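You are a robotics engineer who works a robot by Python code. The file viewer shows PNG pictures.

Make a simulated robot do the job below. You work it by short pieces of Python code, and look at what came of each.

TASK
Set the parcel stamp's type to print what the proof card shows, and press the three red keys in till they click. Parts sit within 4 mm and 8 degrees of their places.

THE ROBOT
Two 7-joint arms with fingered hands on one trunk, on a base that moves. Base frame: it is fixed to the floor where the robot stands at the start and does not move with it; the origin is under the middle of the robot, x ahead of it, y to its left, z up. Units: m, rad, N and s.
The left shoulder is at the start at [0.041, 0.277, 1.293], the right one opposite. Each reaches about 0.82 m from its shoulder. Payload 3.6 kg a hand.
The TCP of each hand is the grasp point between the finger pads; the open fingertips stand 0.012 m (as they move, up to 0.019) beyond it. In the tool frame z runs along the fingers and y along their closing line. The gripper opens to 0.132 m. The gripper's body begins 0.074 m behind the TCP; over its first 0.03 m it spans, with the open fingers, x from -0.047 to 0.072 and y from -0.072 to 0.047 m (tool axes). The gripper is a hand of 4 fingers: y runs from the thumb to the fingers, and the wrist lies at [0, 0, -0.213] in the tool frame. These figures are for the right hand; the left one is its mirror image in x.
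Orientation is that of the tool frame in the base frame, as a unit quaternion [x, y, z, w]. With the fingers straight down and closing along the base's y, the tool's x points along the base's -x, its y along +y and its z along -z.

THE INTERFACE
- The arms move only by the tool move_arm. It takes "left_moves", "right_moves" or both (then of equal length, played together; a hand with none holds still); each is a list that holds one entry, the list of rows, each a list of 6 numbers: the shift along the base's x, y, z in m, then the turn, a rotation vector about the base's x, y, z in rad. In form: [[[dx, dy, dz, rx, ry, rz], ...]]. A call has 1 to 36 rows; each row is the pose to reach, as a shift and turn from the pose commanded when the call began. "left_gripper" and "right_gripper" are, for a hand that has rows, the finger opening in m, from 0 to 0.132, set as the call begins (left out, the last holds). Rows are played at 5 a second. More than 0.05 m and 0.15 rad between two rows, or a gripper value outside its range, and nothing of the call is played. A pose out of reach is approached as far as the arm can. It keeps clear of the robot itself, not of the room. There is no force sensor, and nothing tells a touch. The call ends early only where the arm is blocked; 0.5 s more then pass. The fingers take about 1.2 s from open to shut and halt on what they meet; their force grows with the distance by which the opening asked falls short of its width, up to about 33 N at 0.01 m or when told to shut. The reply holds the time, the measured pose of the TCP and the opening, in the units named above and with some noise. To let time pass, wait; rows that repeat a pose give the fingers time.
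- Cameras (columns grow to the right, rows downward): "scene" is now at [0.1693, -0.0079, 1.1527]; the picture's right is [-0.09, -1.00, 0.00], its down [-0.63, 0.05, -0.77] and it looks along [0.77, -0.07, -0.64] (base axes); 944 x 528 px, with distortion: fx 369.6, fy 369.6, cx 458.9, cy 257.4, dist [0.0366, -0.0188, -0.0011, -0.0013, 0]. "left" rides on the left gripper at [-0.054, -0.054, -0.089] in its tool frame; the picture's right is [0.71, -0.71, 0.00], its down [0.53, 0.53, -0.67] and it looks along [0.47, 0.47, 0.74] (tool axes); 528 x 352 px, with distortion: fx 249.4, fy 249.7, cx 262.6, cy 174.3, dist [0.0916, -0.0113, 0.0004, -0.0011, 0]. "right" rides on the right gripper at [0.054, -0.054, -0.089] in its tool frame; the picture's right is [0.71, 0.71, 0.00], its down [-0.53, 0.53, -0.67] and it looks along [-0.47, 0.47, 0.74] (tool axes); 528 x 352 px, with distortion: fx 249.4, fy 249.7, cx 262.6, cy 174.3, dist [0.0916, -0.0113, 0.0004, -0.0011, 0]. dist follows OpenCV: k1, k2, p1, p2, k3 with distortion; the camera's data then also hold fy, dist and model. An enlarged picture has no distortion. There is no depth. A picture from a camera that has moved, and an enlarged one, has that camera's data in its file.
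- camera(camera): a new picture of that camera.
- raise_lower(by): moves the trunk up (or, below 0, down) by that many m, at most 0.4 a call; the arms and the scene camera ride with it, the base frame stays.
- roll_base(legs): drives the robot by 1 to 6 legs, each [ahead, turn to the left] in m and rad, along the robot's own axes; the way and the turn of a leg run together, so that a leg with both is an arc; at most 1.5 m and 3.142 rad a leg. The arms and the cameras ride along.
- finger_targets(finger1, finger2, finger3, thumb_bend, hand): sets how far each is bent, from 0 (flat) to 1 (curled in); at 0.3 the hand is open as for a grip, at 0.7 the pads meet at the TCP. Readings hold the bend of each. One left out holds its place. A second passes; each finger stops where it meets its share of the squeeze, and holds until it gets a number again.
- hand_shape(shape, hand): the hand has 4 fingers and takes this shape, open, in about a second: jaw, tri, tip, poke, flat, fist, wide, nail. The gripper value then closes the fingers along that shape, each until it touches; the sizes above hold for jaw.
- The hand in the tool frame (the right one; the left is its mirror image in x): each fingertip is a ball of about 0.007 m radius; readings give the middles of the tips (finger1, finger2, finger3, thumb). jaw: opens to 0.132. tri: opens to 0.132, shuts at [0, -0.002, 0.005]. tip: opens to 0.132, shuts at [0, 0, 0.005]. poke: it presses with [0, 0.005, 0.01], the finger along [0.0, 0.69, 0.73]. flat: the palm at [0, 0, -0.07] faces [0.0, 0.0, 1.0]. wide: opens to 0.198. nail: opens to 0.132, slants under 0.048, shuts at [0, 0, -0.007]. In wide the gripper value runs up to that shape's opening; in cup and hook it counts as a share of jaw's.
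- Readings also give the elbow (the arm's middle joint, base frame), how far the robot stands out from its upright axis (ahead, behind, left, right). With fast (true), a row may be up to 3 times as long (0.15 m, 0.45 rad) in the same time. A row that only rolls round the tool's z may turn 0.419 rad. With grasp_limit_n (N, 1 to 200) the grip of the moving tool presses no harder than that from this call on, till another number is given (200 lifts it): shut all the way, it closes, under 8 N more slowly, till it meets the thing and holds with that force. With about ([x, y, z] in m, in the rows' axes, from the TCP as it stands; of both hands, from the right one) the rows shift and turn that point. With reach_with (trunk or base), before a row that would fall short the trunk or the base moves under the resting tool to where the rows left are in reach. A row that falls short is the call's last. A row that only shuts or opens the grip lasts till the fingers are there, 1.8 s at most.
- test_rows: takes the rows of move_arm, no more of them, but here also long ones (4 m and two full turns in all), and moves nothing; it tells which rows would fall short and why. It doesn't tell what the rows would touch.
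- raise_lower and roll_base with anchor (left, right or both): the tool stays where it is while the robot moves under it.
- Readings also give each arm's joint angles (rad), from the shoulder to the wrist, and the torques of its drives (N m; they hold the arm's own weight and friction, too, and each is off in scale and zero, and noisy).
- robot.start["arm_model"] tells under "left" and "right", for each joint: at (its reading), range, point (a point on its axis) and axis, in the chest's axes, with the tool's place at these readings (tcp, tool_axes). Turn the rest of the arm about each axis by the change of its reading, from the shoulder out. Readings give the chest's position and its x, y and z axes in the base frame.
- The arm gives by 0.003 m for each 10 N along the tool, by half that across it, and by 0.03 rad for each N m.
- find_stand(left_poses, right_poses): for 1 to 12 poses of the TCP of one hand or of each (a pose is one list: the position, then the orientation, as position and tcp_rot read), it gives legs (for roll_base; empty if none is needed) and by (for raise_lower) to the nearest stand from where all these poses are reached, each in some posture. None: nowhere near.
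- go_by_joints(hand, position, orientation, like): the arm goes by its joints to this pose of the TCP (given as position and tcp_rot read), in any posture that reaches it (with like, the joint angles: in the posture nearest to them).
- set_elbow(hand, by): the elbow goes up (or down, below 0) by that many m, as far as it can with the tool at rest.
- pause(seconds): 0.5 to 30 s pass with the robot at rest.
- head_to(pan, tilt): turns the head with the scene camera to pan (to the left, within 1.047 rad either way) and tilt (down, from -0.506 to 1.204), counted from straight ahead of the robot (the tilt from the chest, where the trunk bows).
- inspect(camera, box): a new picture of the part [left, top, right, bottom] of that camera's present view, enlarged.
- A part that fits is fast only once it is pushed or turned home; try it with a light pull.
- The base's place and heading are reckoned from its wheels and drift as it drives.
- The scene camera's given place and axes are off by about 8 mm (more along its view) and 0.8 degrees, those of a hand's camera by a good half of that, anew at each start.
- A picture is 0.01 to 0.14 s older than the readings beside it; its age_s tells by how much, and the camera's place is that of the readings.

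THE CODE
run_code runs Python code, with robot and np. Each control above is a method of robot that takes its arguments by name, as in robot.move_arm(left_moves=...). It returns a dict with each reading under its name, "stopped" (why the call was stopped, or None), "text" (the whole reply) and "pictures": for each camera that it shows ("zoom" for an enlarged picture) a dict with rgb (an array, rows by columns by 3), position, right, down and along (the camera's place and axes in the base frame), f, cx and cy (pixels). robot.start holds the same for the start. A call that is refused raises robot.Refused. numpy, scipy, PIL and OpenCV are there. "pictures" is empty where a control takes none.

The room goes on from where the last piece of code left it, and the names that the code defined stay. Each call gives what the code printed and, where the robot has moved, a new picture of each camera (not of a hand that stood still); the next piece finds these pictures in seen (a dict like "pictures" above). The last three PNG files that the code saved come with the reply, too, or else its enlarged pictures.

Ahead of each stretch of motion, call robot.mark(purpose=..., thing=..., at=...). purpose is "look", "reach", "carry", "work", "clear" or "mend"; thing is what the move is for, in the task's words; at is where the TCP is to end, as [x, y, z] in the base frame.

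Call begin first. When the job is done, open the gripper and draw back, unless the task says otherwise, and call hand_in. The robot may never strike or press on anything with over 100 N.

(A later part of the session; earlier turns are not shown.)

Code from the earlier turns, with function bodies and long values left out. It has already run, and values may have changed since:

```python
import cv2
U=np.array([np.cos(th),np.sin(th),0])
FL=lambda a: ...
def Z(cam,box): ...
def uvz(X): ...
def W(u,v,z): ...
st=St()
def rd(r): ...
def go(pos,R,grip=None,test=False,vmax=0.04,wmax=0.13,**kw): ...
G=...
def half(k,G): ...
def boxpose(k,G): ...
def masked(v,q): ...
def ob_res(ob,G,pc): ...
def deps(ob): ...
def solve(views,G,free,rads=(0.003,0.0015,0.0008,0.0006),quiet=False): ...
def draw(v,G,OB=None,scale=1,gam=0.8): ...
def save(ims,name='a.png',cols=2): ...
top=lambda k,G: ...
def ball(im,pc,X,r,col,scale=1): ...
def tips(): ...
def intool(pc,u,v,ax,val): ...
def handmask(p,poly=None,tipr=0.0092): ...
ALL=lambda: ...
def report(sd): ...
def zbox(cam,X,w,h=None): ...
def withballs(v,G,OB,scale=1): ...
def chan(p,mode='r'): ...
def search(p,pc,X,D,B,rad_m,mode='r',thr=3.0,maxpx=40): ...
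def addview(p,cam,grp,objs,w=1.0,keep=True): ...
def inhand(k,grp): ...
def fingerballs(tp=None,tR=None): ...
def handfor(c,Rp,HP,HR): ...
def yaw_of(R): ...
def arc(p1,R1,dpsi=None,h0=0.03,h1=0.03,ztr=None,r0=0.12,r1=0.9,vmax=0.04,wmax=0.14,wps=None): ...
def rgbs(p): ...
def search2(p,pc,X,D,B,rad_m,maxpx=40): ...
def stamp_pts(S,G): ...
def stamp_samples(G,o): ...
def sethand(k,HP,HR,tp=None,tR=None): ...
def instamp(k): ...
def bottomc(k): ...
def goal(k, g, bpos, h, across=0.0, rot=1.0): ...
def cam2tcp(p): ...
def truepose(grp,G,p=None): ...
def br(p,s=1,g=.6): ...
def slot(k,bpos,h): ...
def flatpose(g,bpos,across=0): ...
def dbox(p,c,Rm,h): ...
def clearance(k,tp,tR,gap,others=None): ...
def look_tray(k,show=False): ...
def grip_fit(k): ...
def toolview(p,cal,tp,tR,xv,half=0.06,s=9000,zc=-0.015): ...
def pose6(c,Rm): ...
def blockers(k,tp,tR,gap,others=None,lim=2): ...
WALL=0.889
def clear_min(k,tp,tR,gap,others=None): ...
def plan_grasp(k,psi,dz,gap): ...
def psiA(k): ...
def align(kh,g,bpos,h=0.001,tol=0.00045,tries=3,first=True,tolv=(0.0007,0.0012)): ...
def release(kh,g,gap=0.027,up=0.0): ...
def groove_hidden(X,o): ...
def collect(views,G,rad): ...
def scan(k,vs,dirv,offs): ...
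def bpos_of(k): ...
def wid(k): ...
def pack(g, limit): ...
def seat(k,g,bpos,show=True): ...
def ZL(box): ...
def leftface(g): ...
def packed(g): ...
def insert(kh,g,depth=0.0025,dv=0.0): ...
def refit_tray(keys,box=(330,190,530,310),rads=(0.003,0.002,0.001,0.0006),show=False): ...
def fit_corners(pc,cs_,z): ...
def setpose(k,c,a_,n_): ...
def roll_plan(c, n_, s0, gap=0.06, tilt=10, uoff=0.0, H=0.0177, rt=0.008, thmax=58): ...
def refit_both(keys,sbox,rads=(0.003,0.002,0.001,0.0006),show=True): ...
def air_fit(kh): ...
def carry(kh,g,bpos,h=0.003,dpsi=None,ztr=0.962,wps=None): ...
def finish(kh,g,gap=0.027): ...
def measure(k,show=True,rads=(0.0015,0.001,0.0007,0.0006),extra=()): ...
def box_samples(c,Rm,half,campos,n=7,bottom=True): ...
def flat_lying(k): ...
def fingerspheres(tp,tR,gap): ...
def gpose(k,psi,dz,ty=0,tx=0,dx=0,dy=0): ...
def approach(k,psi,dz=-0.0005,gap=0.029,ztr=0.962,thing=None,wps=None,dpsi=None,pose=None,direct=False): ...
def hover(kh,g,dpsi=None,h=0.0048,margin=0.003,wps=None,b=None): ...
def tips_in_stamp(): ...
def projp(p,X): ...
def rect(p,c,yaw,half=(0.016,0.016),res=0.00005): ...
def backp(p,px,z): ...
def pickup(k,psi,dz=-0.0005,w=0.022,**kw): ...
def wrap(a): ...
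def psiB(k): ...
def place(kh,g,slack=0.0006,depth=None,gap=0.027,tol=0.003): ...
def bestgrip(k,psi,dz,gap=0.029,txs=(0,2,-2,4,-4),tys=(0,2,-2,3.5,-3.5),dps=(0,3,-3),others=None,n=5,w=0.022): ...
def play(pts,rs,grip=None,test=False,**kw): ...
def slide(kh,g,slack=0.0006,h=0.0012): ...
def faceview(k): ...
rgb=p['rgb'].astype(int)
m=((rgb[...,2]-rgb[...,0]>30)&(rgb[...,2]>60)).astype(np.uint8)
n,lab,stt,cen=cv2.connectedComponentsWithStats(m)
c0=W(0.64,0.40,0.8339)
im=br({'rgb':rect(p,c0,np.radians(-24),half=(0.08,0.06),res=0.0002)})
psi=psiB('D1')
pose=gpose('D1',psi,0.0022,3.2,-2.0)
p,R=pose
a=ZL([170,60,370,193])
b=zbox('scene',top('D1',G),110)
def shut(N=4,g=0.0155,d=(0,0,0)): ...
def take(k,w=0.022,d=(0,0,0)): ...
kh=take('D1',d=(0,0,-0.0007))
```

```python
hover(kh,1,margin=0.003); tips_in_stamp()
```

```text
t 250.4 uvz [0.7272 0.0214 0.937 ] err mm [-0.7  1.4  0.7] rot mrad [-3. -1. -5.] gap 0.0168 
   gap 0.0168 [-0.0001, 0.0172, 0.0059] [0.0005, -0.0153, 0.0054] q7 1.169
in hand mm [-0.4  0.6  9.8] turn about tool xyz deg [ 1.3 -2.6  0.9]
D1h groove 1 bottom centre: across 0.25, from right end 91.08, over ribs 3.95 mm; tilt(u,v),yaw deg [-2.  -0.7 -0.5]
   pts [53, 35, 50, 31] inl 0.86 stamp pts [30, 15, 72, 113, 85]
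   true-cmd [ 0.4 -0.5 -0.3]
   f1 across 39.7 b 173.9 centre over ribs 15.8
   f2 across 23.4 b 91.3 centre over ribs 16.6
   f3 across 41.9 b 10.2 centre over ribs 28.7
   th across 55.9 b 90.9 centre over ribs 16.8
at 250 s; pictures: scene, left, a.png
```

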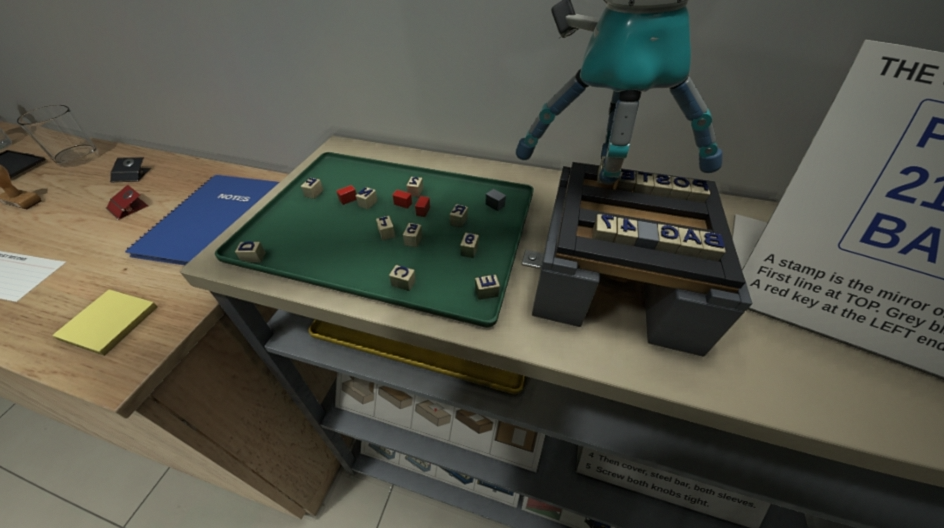

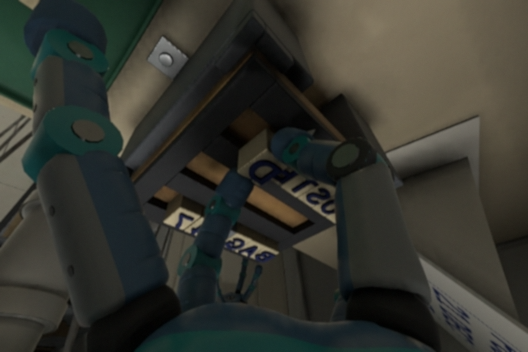

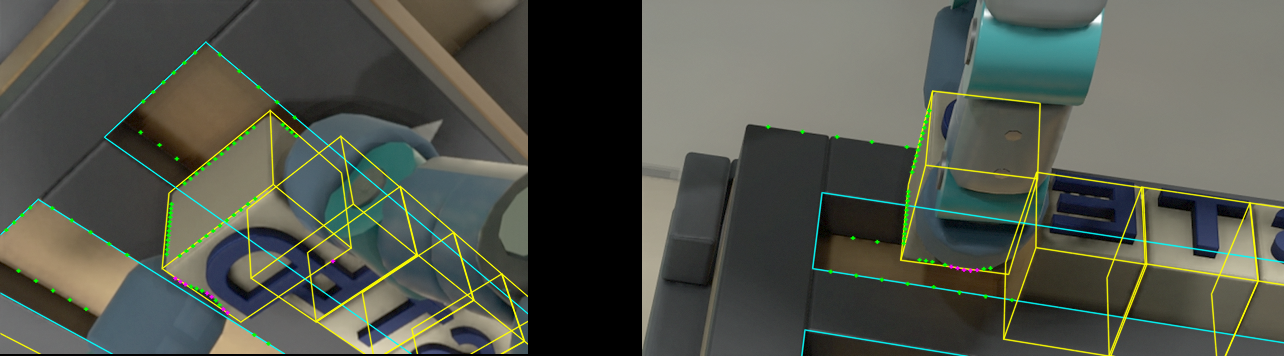

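```python
def putin(kh,g,b,depth,rot=1.0,f0=0.3):
    p,R=goal(kh,g,b,-depth,rot=rot); p0=st.cp.copy(); lat=p-p0; lat[2]=0; dz=np.array([0,0,p[2]-p0[2]])
    play([p0+lat+dz*f0,p0+lat+dz*(f0+1)/2,p0+lat+dz],[R]*3); st.last=measure(kh); return st.last
putin(kh,1,0.0896,0.003,rot=0.25); tips_in_stamp(); print(finish(kh,1))
```

```text
t 251.3 uvz [0.7271 0.0179 0.9304] err mm [-0.5 -0.5  1.1] rot mrad [-1. -3. -8.] gap 0.0168 
in hand mm [-0.4  0.5  9.7] turn about tool xyz deg [ 1.6 -2.3  0.9]
D1h groove 1 bottom centre: across -0.32, from right end 89.58, over ribs -1.59 mm; tilt(u,v),yaw deg [-1.9 -0.9 -0.6]
   pts [49, 23, 47, 24] inl 0.88 stamp pts [26, 18, 64, 111, 76]
   f1 across 39.2 b 172.3 centre over ribs 10.7
   f2 across 22.8 b 89.8 centre over ribs 11.0
   f3 across 41.2 b 8.6 centre over ribs 22.6
   th across 55.3 b 89.3 centre over ribs 11.2
open t 252.6 0.0248 [[-0.0934, 0.0006, -0.0065], [0.0003, 0.0207, 0.0063], [0.0937, 0.0003, -0.0064], [0.0005, -0.0197, 0.0059]]
D1z groove 1 bottom centre: across -0.60, from right end 90.40, over ribs -7.45 mm; tilt(u,v),yaw deg [-1.  -0.4  0.5]
   pts [60, 0, 17, 0]
True
at 253 s; pictures: scene, left, a.png
```

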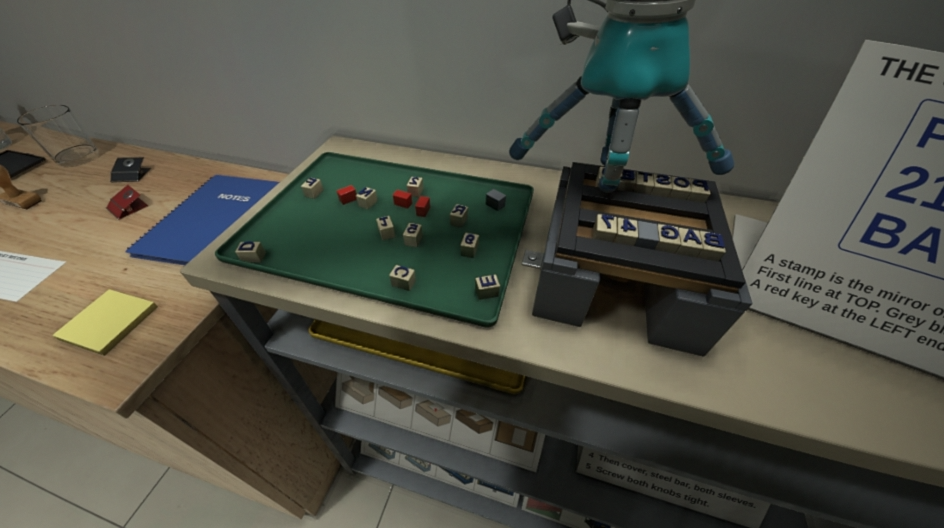

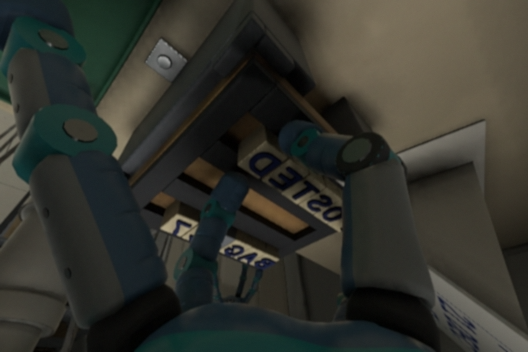

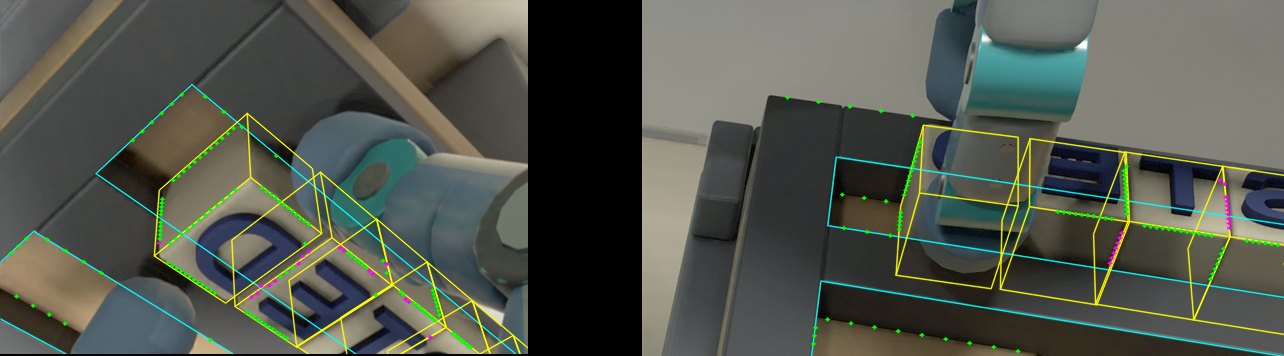

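```python
refit_tray(['2','g1','K2','K3','1','R'],show=False)
bestgrip('1',psiB('1'),0.0028,txs=(0,),dps=(0,3,-3,5,-5),tys=(0,2,-2,3.5,-3.5,4.5,-4.5)); None
```

```text
n 351 median |r| 0.46 inl 0.87
2 [0.771  0.2494 0.835 ] 5.2 [0. 0. 1.]
g1 [0.7722 0.1367 0.835 ] 63.1 [0. 0. 1.]
K2 [0.74   0.2554 0.835 ] 78.9 [0. 0. 1.]
K3 [0.7325 0.224  0.835 ] 2.2 [0. 0. 1.]
1 [0.6807 0.2528 0.835 ] -143.8 [0. 0. 1.]
R [0.7271 0.1739 0.835 ] -5.0 [0. 0. 1.]
1 -78 tx,ty,dpsi (0, -3.5, 3) ['pinch-5 5.5', 'side-R 8.4', 'side-floor 10.7'] ['side-floor 3.9', 'side-R 4.1', 'pinch-5 6.4']
1 -78 tx,ty,dpsi (0, -2, 5) ['pinch-5 4.4', 'side-R 7.3', 'side-floor 13.1'] ['side-R 4.2', 'pinch-5 5.5', 'side-floor 6.0']
1 -78 tx,ty,dpsi (0, -4.5, 3) ['pinch-5 5.5', 'side-floor 9.1', 'side-R 10.0'] ['side-floor 2.4', 'side-R 5.2', 'pinch-5 6.5']
1 -78 tx,ty,dpsi (0, -3.5, 5) ['pinch-5 4.5', 'side-R 9.4', 'side-floor 10.7'] ['side-floor 3.9', 'pinch-5 5.7', 'side-R 5.7']
1 -78 tx,ty,dpsi (0, -4.5, 0) ['pinch-5 7.0', 'side-floor 9.1', 'side-R 9.6'] ['side-floor 2.4', 'side-R 3.4', 'pinch-5 7.6']
at 253 s; pictures: 831_zoom.png
```

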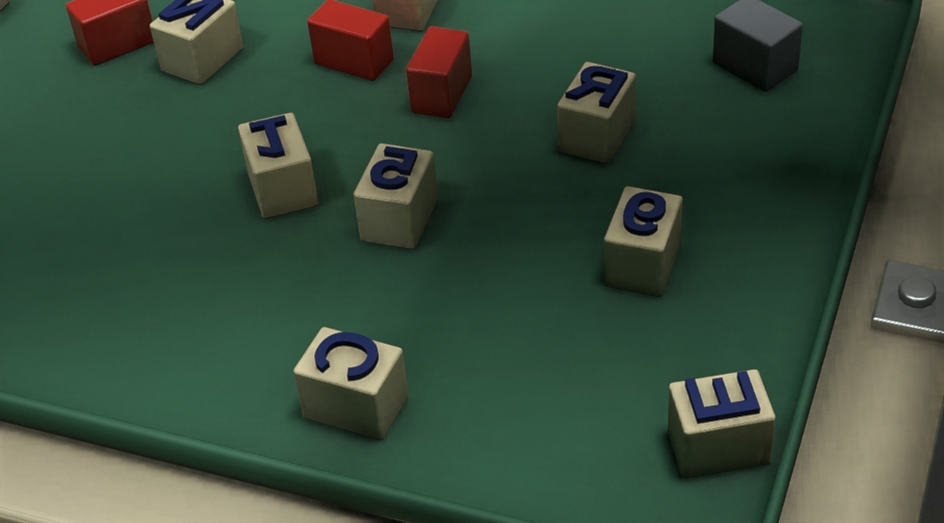

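```python
def pickhigh(k,psi,pose,w=0.022,gap=0.029,**kw):
    approach(k,psi,pose=pose,gap=gap,**kw)
    if abs(st.goff[0])>0.0022 or abs(st.goff[2])>0.0014 or abs(st.goff[1])>0.0022:
        go(st.cp-st.gR.apply(st.goff)*0.9,st.cR); tp,tR=look_tray(k); st.goff=tR.inv().apply(tp-st.gp)
    d=-st.gR.apply(st.goff)*0.7; d[:2]=0
    return take(k,w,d=d if abs(d[2])>0.0003 else (0,0,0))
psi=psiB('1')+np.radians(2); pose=gpose('1',psi,0.0026,-3,0); print(clear_min('1',*pose,0.029),clear_min('1',*pose,0.02))
kh=pickhigh('1',psi,pose)
```

```text
(np.float64(0.0058328440406368726), ['pinch-5 5.8', 'side-R 7.1', 'side-floor 11.3']) (np.float64(0.0027468469042327397), ['side-R 2.7', 'side-floor 4.4', 'pinch-5 6.7'])
t 257.3 uvz [0.6794 0.2544 0.866 ] err mm [-1.2  1.5 -0.2] rot mrad [ 4.  0. -6.] gap 0.0258 
n 329 median |r| 0.87 inl 0.9
true-reading mm [ 0.4 -1.3 -0.2] piece top in tool [ 0.2  0.6 22.2]
t 258.0 uvz [0.6814 0.2532 0.846 ] err mm [ 0.2  0.5 -0.5] rot mrad [ 4.  0. -6.] gap 0.0258 
n 292 median |r| 0.91 inl 0.85
true-reading mm [-0.  -0.3  0.5] piece top in tool [ 0.4 -0.6  2.9]
   off the plan (tool) mm [-0.5  0.7 -0.3]
shut t 259.9 gap 0.0155 [[-0.0882, -0.0001, -0.0027], [-0.0005, 0.0166, 0.006], [0.0886, 0.0003, -0.0027], [0.0002, -0.0158, 0.0058]]
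Traceback (most recent call last):
  File "code126", line 8, in <module>
    kh=pickhigh('1',psi,pose)
  File "code126", line 6, in pickhigh
    return take(k,w,d=d if abs(d[2])>0.0003 else (0,0,0))
  File "code122", line 5, in take
    if not w-0.0055<r['left_finger_gap']<w+0.001: raise Exception('odd grip')
                                                  ^^^^^^^^^^^^^^^^^^^^^^^^^^^
Exception: odd grip
at 260 s; pictures: scene, left, 835_zoom.png, 837_zoom.png, 838_zoom.png
```

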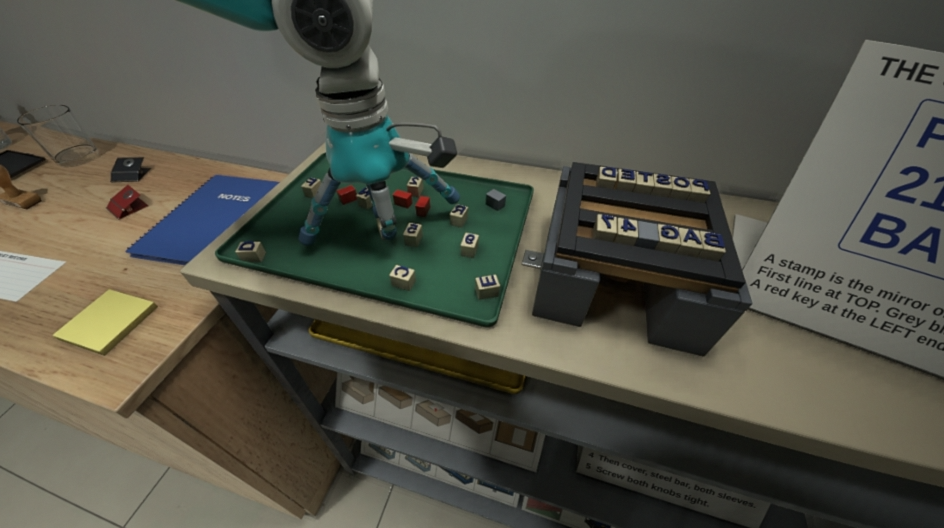

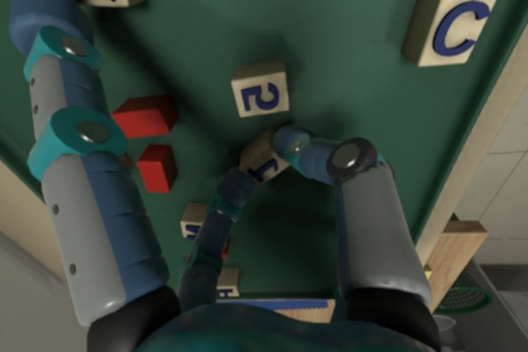

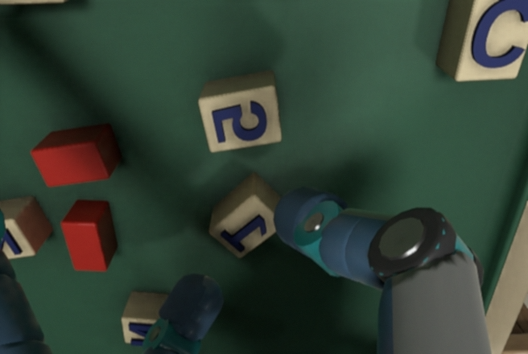

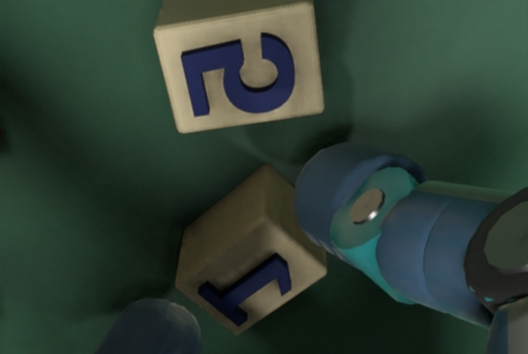

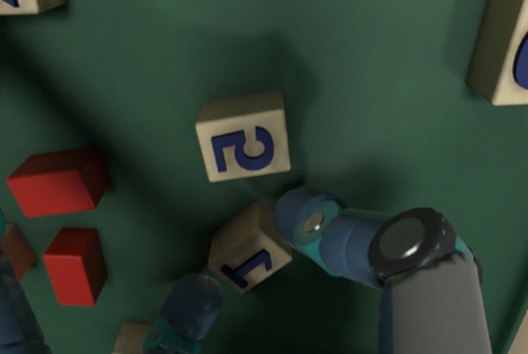

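```python
kh=grip_fit('1')
save([draw(st.gv[0],G,st.gOB,1.4,0.6),draw(st.gv[2],G,st.gOB,0.9,0.6)],'a.png')
print(st.r['text'])
```

```text
n 577 median |r| 0.8 inl 0.87
in hand mm [ 0.9  0.1 10.6] turn about tool xyz deg [-0.2  0.5  1.6]
t: 259.9
left_position: [0.7252, -0.0458, 0.8462]
left_tcp_rot: [0.616, 0.787, -0.014, 0.02]
left_finger_gap: 0.0155
left_shape: tip
left_bend: [0.14, 0.64, 0.14, 0.65]
left_fingertips: [[-0.0882, -0.0001, -0.0027], [-0.0005, 0.0166, 0.006], [0.0886, 0.0003, -0.0027], [0.0002, -0.0158, 0.0058]]
left_joint angles: [0.922, 0.979, -1.391, 1.702, -1.944, 1.101, -1.335]
left_joint torques: [9.81, 6.42, 5.53, 0.98, -0.03, -0.09, -0.02]
left_elbow: [0.6926, 0.2213, 1.1875]
right_position: [0.1698, -0.3953, 0.7477]
right_tcp_rot: [0.862, 0.365, 0.349, 0.037]
right_finger_gap: 0.1318
right_shape: jaw
right_bend: [0.3, 0.3, 0.3, 0.3]
right_fingertips: [[0.0723, 0.0, 0.0046], [-0.0002, 0.0718, 0.0052], [-0.0721, -0.0006, 0.0049], [-0.0003, -0.0726, 0.0059]]
right_joint angles: [-0.745, 0.26, 0.105, 1.883, -1.988, 0.998, 2.698]
right_joint torques: [-3.01, 3.17, 0.95, 5.75, 0.42, -0.05, -0.01]
right_elbow: [-0.1291, -0.2377, 1.044]
trunk travel left (down, up): [-0.55, 0.126]
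robot x, y, heading: [0.2117, -0.0506, -0.58]
stands out: [0.5, 0.26, 0.562, 0.482]
chest position: [0.2155, -0.0508, 1.2746]
chest axes: [[0.8344, -0.5511, -0.0043], [0.5511, 0.8344, 0.0], [0.0036, -0.0024, 1.0]]
head pan, tilt: [0.45, 0.78]
at 260 s; pictures: a.png
```

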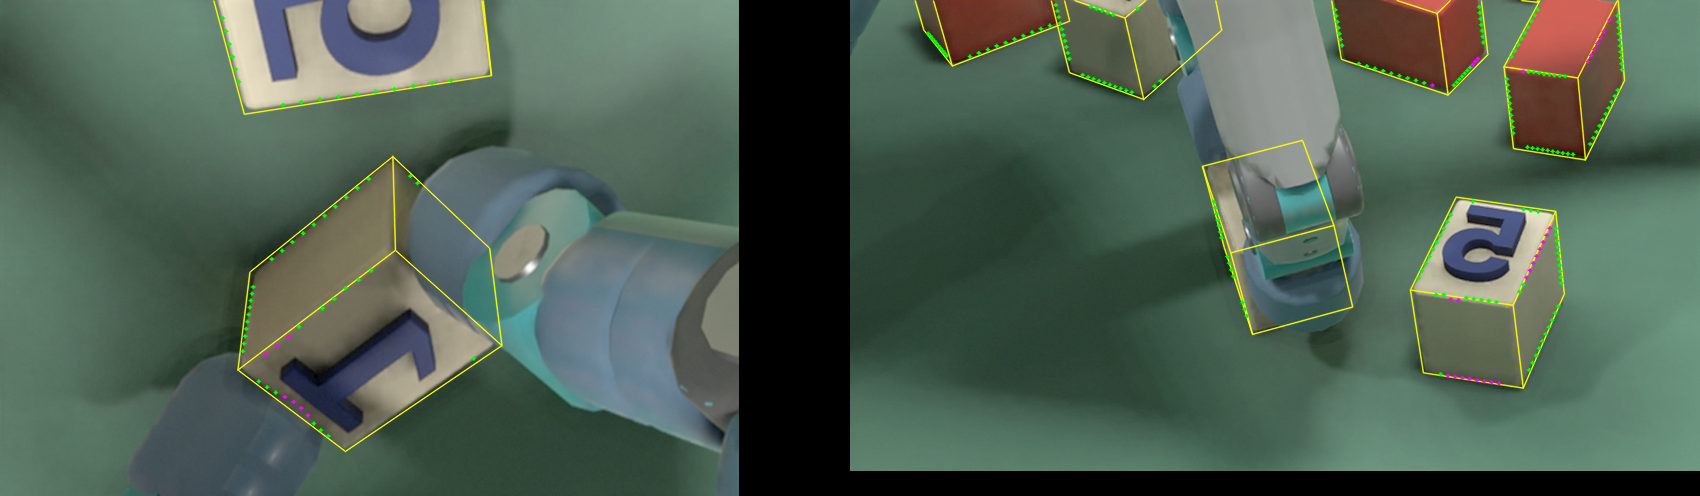

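```python
h0=st.HP.copy(); robot.mark(purpose='carry',thing=st.thing,at=FL(slot(0,0.056,0)[0]))
r=go(st.cp+[0,0,0.010],st.cR,vmax=0.004); n=air_fit(kh); print(r['left_fingertips'],np.round((st.HP-h0)*1e3,1))
```

```text
t 261.0 uvz [0.68   0.2528 0.8564] err mm [-1.3  0.1 -0.1] rot mrad [ 4.  0. -6.] gap 0.0151 
in hand mm [ 0.5 -0.3 10.4] turn about tool xyz deg [0.8 0.1 1.1]
   pts [43, 42, 7]
[[-0.0944, 0.0003, -0.0072], [-0.0005, 0.0166, 0.006], [0.0907, 0.0004, -0.005], [0.0002, -0.0158, 0.0058]] [-0.4 -0.4 -0.2]
at 261 s; pictures: scene, left, a.png
```

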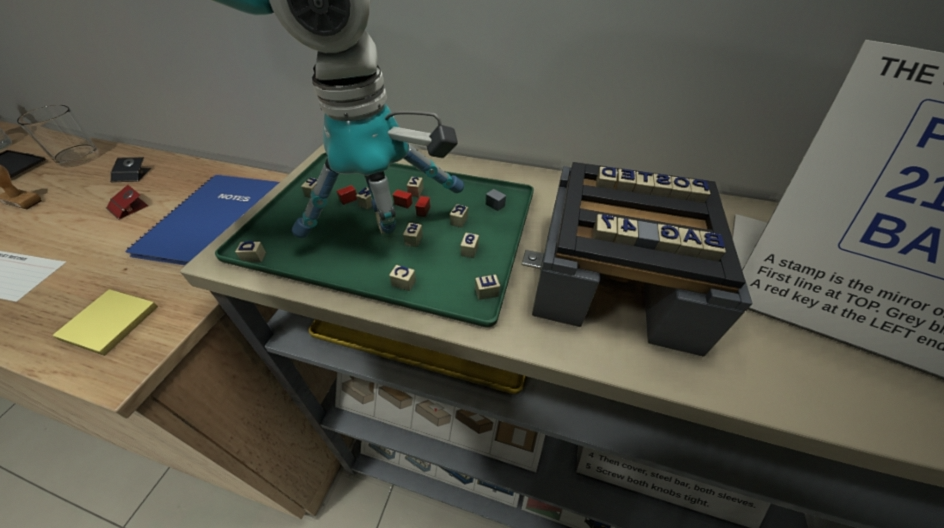

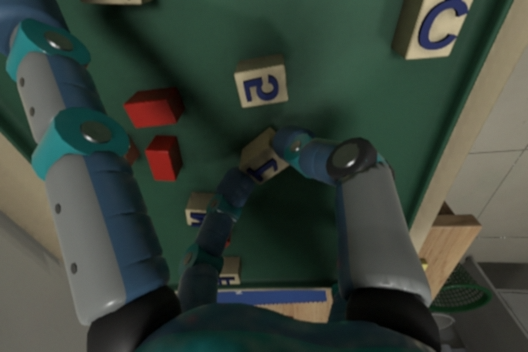

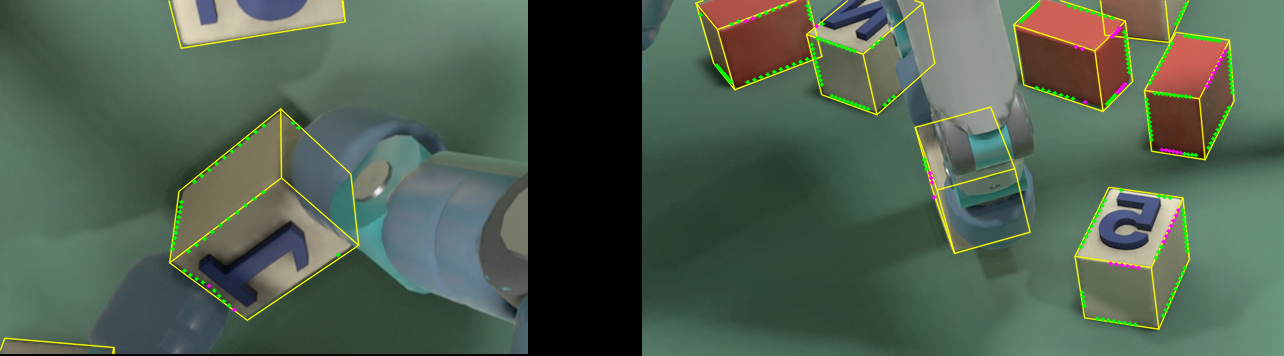

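```python
h0=st.HP.copy(); r=shut(g=0.012); n=air_fit(kh); print(np.round((st.HP-h0)*1e3,1))
```

```text
shut t 262.7 gap 0.0172 [[-0.082, 0.0003, -0.0002], [0.0001, 0.0156, 0.0068], [0.0825, 0.0003, -0.0001], [-0.0005, -0.0152, 0.0054]]
in hand mm [0.8 0.1 9.9] turn about tool xyz deg [0.9 0.5 1.6]
   pts [41, 38, 20]
[ 0.2  0.4 -0.5]
at 263 s; pictures: scene, a.png
```

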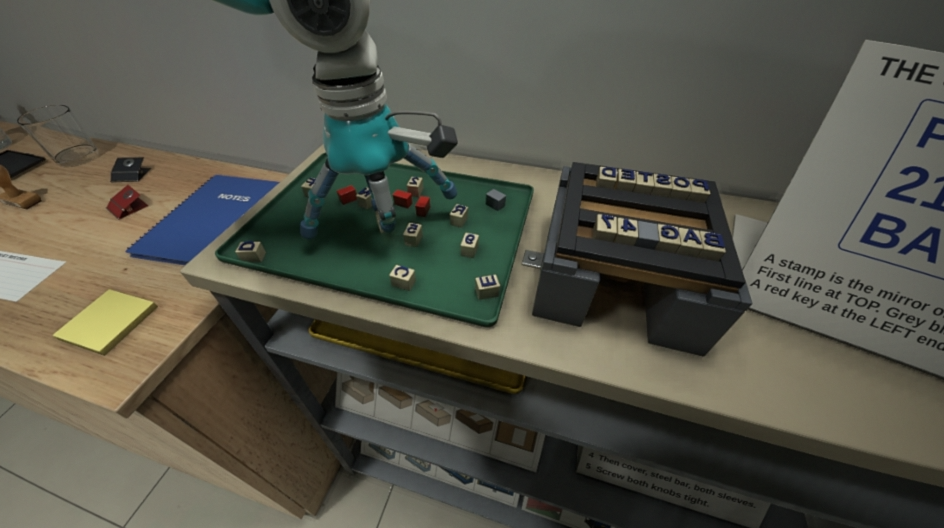

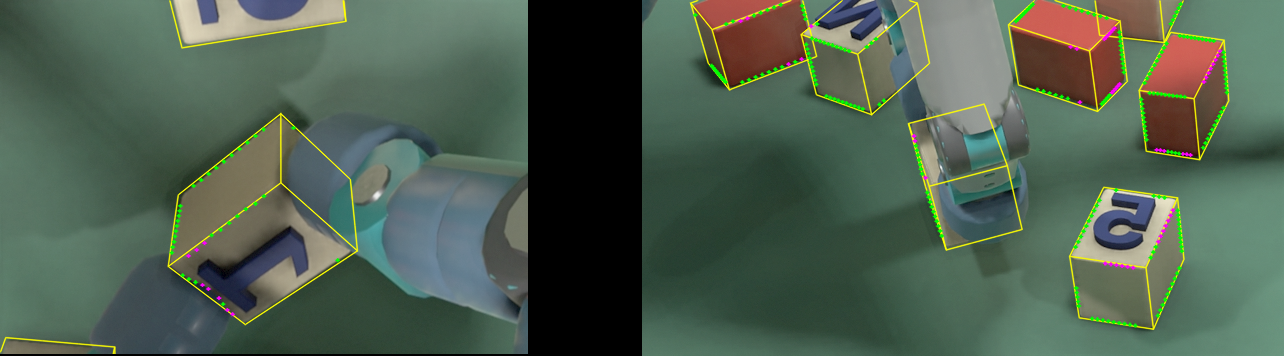

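```python
def take(k,w=0.022,d=(0,0,0)):
    st.gw=w; r=shut(g=w-0.009,d=d); T=r['left_fingertips']
    if not w+0.006<T[1][1]-T[3][1]<w+0.0125: raise Exception('odd grip')
    if T[2][0]-T[0][0]>0.175: raise Exception('weak squeeze')
    kh=grip_fit(k); h0=st.HP.copy()
    robot.mark(purpose='carry',thing=st.thing,at=FL(slot(0,0.056,0)[0]))
    r=go(st.cp+[0,0,0.010],st.cR,vmax=0.004); n=air_fit(kh); T=r['left_fingertips']; print('   tips',T)
    if np.linalg.norm(st.HP-h0)>0.0015 or n[0]<20 or T[1][1]-T[3][1]<w+0.006: raise Exception('moved in the grip')
    if T[2][0]-T[0][0]>0.175: raise Exception('weak squeeze')
    return kh
def hover(kh,g,dpsi=None,h=0.0048,margin=0.003,wps=None,b=None):
    if b is None: b=min(leftface(g)+wid(kh)/2+margin,G['sdim'][0]+0.004)
    r=carry(kh,g,b,h=h,dpsi=dpsi,wps=wps); T=r['left_fingertips']; print('   gap',r['left_finger_gap'],T,'q7',r['left_joint angles'][6])
    if T[1][1]-T[3][1]<st.gw+0.005: raise Exception('lost')
    st.vl=np.array([.001,.001,-.001,0,.0,.0007]); st.last=measure(kh,rads=(0.0025,0.0015,0.001,0.0006)); print('   true-cmd',np.round(uvz(truepose(st.gl,G)[0]-st.cp)*1e3,1))
    if sum(len(o['r']) for o in st.OB if o['k']==kh)<50: raise Exception('poor fit')
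hover(kh,0,b=0.055); tips_in_stamp()
```

```text
t 267.7 uvz [ 0.6876 -0.0143  0.9373] err mm [0.1 1.8 0.3] rot mrad [-0. -0. -1.] gap 0.0171 
   gap 0.0171 [[-0.082, 0.0003, -0.0002], [0.0001, 0.0156, 0.0068], [0.0825, 0.0003, -0.0001], [-0.0005, -0.0152, 0.0054]] q7 1.323
in hand mm [ 0.6  0.2 10.1] turn about tool xyz deg [0.5 3.3 1.4]
1h groove 0 bottom centre: across 0.75, from right end 55.35, over ribs 6.51 mm; tilt(u,v),yaw deg [-2.8  0.6  0.2]
   pts [62, 40, 57, 39] inl 0.83 stamp pts [22, 38, 62, 110, 42]
   true-cmd [1.  0.6 1.9]
   f1 across -1.4 b 138.3 centre over ribs 26.0
   f2 across -14.5 b 55.8 centre over ribs 18.7
   f3 across 3.2 b -26.2 centre over ribs 24.7
   th across 16.3 b 57.3 centre over ribs 19.5
at 268 s; pictures: scene, left, a.png
```

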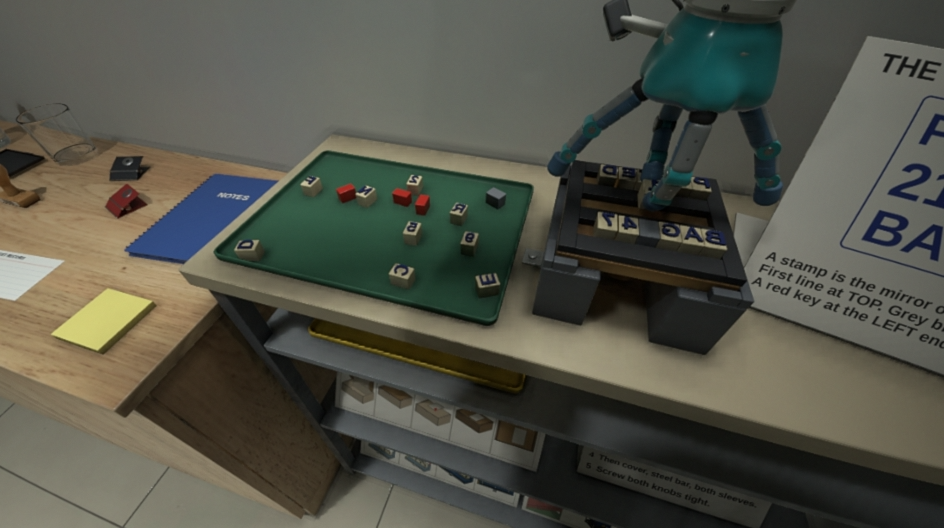

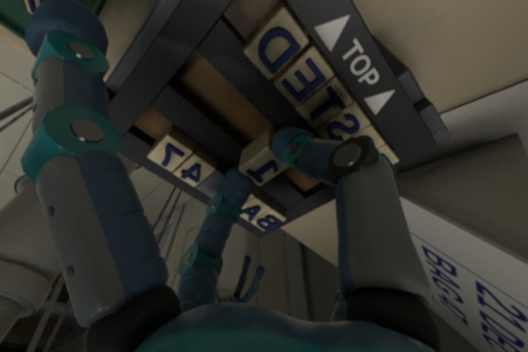

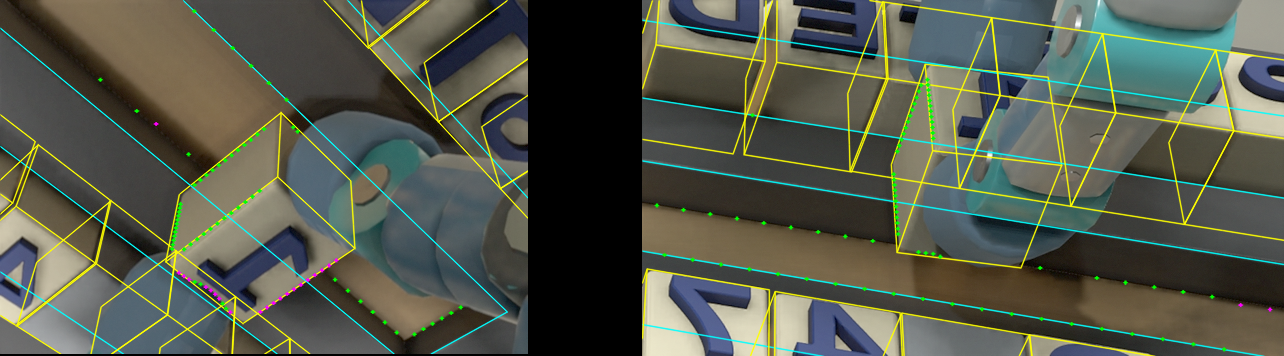

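```python
p,R=goal(kh,0,0.055,0.0012,rot=0.9); go(p,R,vmax=0.004); st.last=measure(kh); tips_in_stamp()
o,rv=st.last
if abs(o[0])<0.0012 and o[2]>-0.0004:
    insert(kh,0,depth=0.0022); tips_in_stamp()
```

```text
t 268.6 uvz [ 0.6868 -0.0155  0.9319] err mm [0.3 1.7 0.2] rot mrad [-4.  1. -4.] gap 0.0171 
in hand mm [ 0.7  0.3 10.2] turn about tool xyz deg [0.3 3.5 1.2]
1h groove 0 bottom centre: across -0.34, from right end 55.61, over ribs -1.48 mm; tilt(u,v),yaw deg [-0.7  0.3 -0. ]
   pts [60, 36, 56, 36] inl 0.85 stamp pts [16, 32, 64, 98, 47]
   f1 across -1.8 b 137.8 centre over ribs 21.5
   f2 across -15.6 b 55.8 centre over ribs 10.7
   f3 across 1.4 b -26.5 centre over ribs 13.5
   th across 15.2 b 57.0 centre over ribs 11.8
at 269 s; pictures: scene, left, a.png
```

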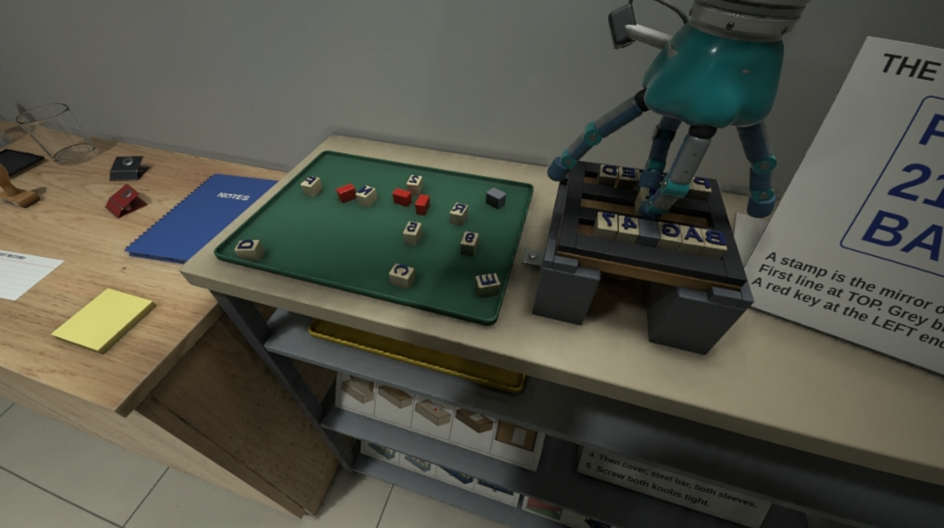

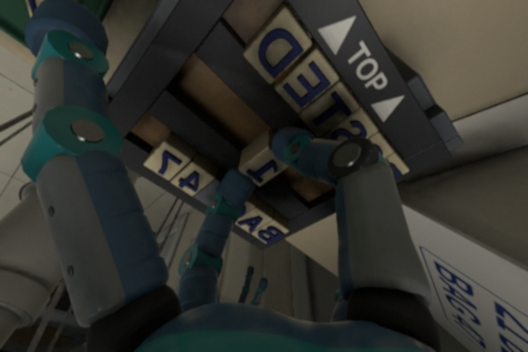

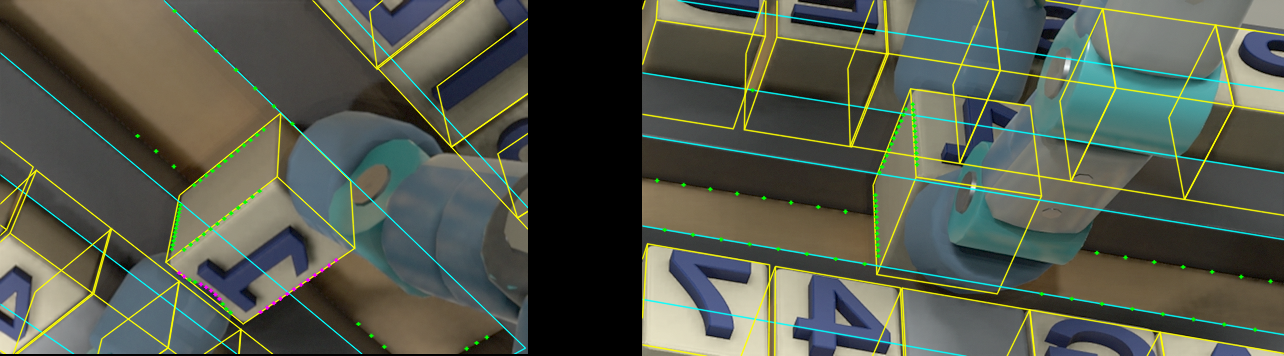

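```python
res=release(kh,0,gap=0.0255); tips_in_stamp()
```

```text
open t 269.9 0.0264 [[-0.0951, -0.0001, -0.0075], [-0.0001, 0.0197, 0.0051], [0.092, 0.0002, -0.0062], [0.0, -0.0189, 0.0053]]
1z groove 0 bottom centre: across -0.26, from right end 56.60, over ribs -7.15 mm; tilt(u,v),yaw deg [-1.2 -0.7  0.7]
   pts [67, 0, 36, 0]
   f1 across -1.6 b 150.5 centre over ribs 29.5
   f2 across -19.6 b 55.9 centre over ribs 12.5
   f3 across 1.8 b -36.3 centre over ribs 19.3
   th across 19.0 b 56.5 centre over ribs 12.0
at 270 s; pictures: scene, left, a.png
```

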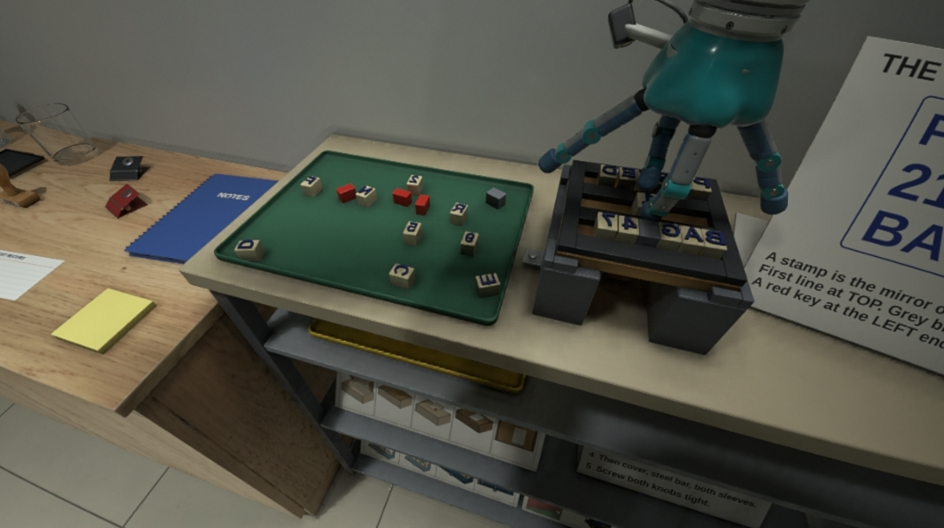

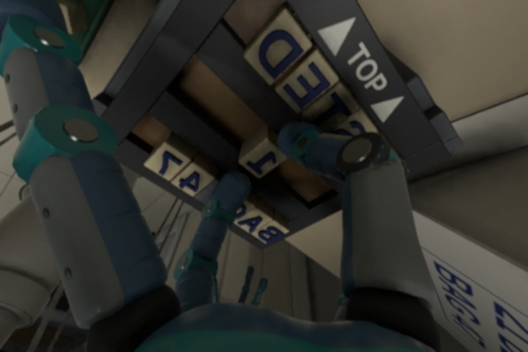

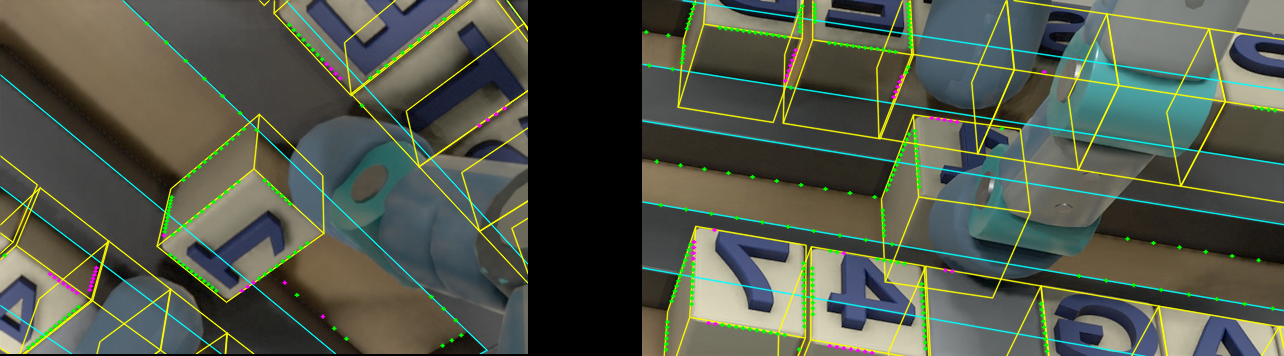

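```python
def approach(k,psi,dz=-0.0005,gap=0.029,ztr=0.962,thing=None,wps=None,dpsi=None,pose=None,late=False):
    st.thing=thing or 'type piece '+k[0]
    p,R=plan_grasp(k,psi,dz,gap) if pose is None else pose; st.gp,st.gR=p,R
    robot.mark(purpose='reach',thing=st.thing,at=FL(p))
    pts,rs=arc(p+[0,0,0.02],R,ztr=ztr,dpsi=(psi-yaw_of(st.cR)) if dpsi is None else dpsi,wps=wps)
    t=play(pts,rs,test=True)['text']
    if not t.startswith('every row'): print(t); raise Exception('reach')
    r=play(pts,rs,grip=None if late else gap)
    tp,tR=look_tray(k); tp=0.75*tp+0.25*st.cp; d=p-tp
    if late and gap is not None: lat=d*[1,1,0]; r=play([st.cp+lat+[0,0,d[2]*f] for f in (0.2,0.6,1.0)],[st.cR]*3,grip=gap)
    else: r=go(st.cp+d,st.cR,vmax=0.012)
    tp,tR=look_tray(k); st.goff=tR.inv().apply(tp-p); print('   off the plan (tool) mm',np.round(st.goff*1e3,1)); return r
psi=np.radians(-24+4.5); pose=gpose('2',psi,0.0012,0,0); print(clear_min('2',*pose,0.0265),clear_min('2',*pose,0.014))
kh=pickhigh('2',psi,pose,w=0.016,gap=None,late=True)
```

```text
(np.float64(0.012145548348907851), ['side-5 12.1', 'pinch-K2 13.1', 'side-floor 14.8']) (np.float64(0.007299999999999973), ['side-floor 7.3', 'side-5 9.4', 'pinch-K2 12.7'])
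t 273.3 uvz [0.7708 0.2528 0.8654] err mm [-0.1  3.3  0.6] rot mrad [-0.  0. -7.] gap 0.0264 
n 193 median |r| 1.03 inl 0.77
true-reading mm [-0.1 -1.2  0.5] piece top in tool [-0.2 -2.2 22.3]
t 274.0 uvz [0.7703 0.2501 0.8443] err mm [-0.8  2.2  0.4] rot mrad [-0.  0. -7.] gap 0.0264 
n 177 median |r| 1.12 inl 0.7
true-reading mm [ 0.1 -1.7 -0. ] piece top in tool [-0.6  1.   0.7]
   off the plan (tool) mm [ 0.6 -1.   0.5]
shut t 276.3 gap 0.0129 [[-0.0844, 0.0001, -0.0002], [0.0006, 0.0114, 0.0044], [0.0845, 0.0, 0.0001], [0.0004, -0.014, 0.005]]
n 412 median |r| 0.69 inl 0.89
in hand mm [-1.1 -0.7  7.5] turn about tool xyz deg [-1.2  2.9 89.2]
t 277.2 uvz [0.7712 0.2491 0.8545] err mm [0.1 1.3 0.2] rot mrad [-2. -0. -5.] gap 0.0129 
in hand mm [-1.  -0.8  7.3] turn about tool xyz deg [ -1.   -4.9 -89.5]
   pts [56, 53, 37]
   tips [[-0.0844, 0.0001, -0.0002], [0.0006, 0.0114, 0.0044], [0.0845, 0.0, 0.0001], [0.0004, -0.014, 0.005]]
at 277 s; pictures: scene, left, a.png
```

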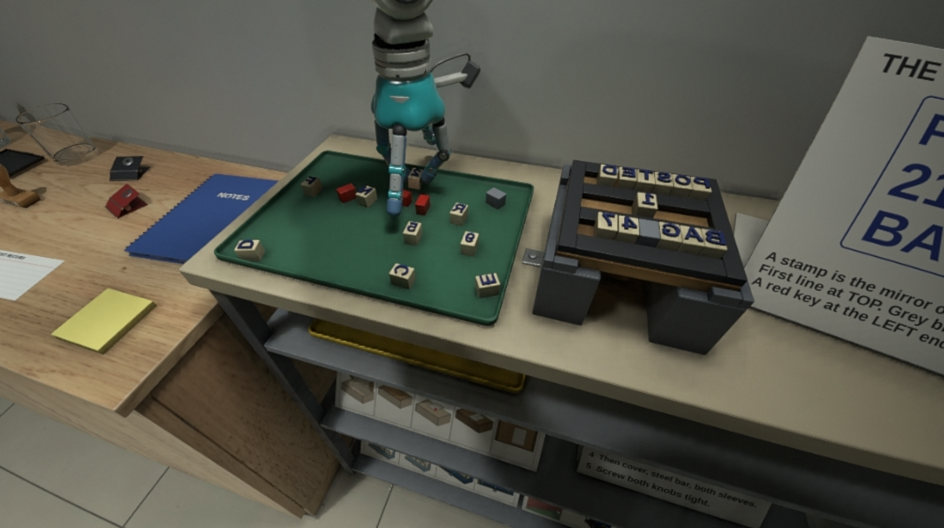

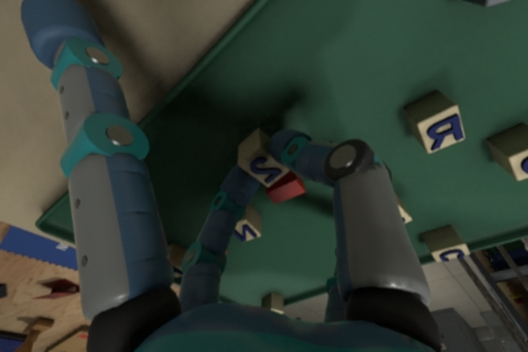

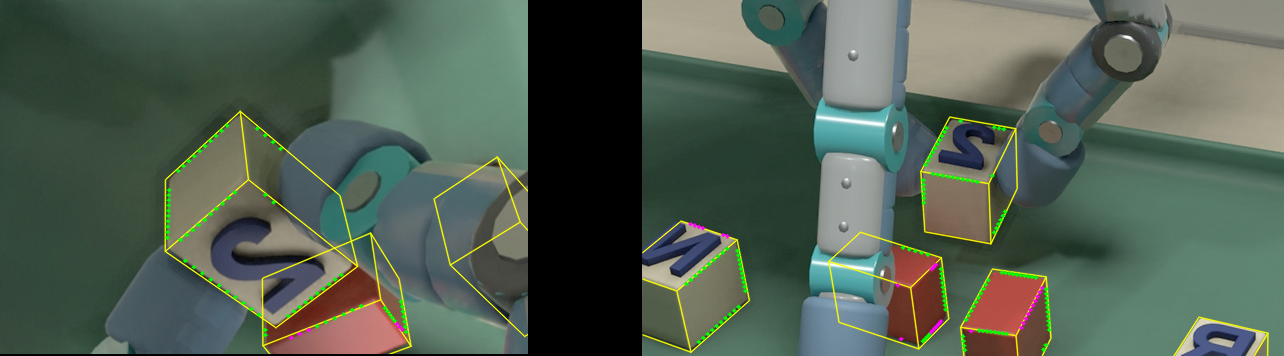

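```python
p=Z('scene',[700,20,944,330]); save([br(p)],'b.png'); print(p['rgb'].shape)
c,Rp=slot(0,0.0098,0.0); p1,R1=handfor(c,Rp,st.HP,st.HR)
for cc,rr,n in fingerspheres(p1,R1,0.02):
    if n in('cam','palm'): print(n,uvz(cc),rr)
def pix2ray(px):
    P=seen['scene']; K=np.array([[369.6,0,458.9],[0,369.6,257.4],[0,0,1]]); q=cv2.undistortPoints(np.array([[px]],float),K,np.array([0.0366,-0.0188,-0.0011,-0.0013,0]))[0,0]
    return np.array(P['position']),np.array(P['along'])+q[0]*np.array(P['right'])+q[1]*np.array(P['down'])
o,d=pix2ray((868,38)); t=(WALL-o@U)/(d@U); print('card top left at wall',uvz(o+t*d))
o,d=pix2ray((747,305)); t=(0.822-o[2])/d[2]; print('card bottom left',uvz(o+t*d))
```

```text
(523, 944, 3)
cam [ 0.7581 -0.1046  1.0265] 0.017
cam [ 0.7491 -0.1135  1.0275] 0.017
cam [ 0.7401 -0.1224  1.0285] 0.017
palm [ 0.6911 -0.0532  1.0442] 0.05
card top left at wall [ 0.889  -0.2191  1.0374]
card bottom left [ 0.7047 -0.1749  0.822 ]
at 277 s; pictures: b.png
```

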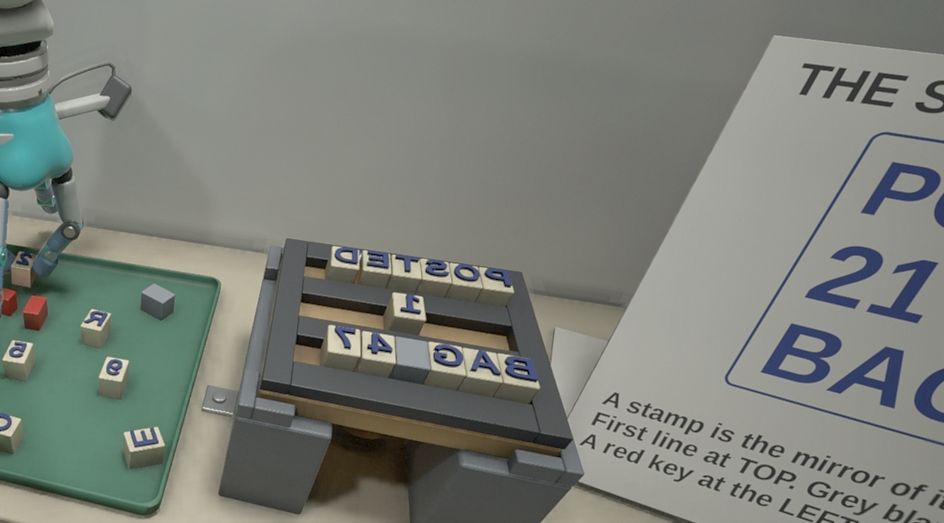

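```python
hover(kh,0,b=0.0102,h=0.004); tips_in_stamp()
```

```text
t 281.4 uvz [ 0.6846 -0.0602  0.9347] err mm [-1.4  0.1  1.2] rot mrad [-2. -4. -1.] gap 0.0129 
   gap 0.0129 [[-0.0862, -0.0002, -0.001], [0.0006, 0.0114, 0.0044], [0.0845, 0.0, 0.0001], [0.0004, -0.014, 0.005]] q7 -0.297
in hand mm [-1.2 -1.1  7.9] turn about tool xyz deg [-2.  -0.1 89.9]
2h groove 0 bottom centre: across -1.00, from right end 9.54, over ribs 4.45 mm; tilt(u,v),yaw deg [-2.6  1.2  0.4]
   pts [67, 61, 67, 58] inl 0.93 stamp pts [3, 18, 29, 73, 43]
   true-cmd [-0.9  0.1  1. ]
   f1 across 84.5 b 11.7 centre over ribs 18.0
   f2 across -2.5 b 22.6 centre over ribs 15.7
   f3 across -86.1 b 11.3 centre over ribs 24.5
   th across -2.2 b -2.8 centre over ribs 16.8
at 281 s; pictures: scene, left, a.png
```

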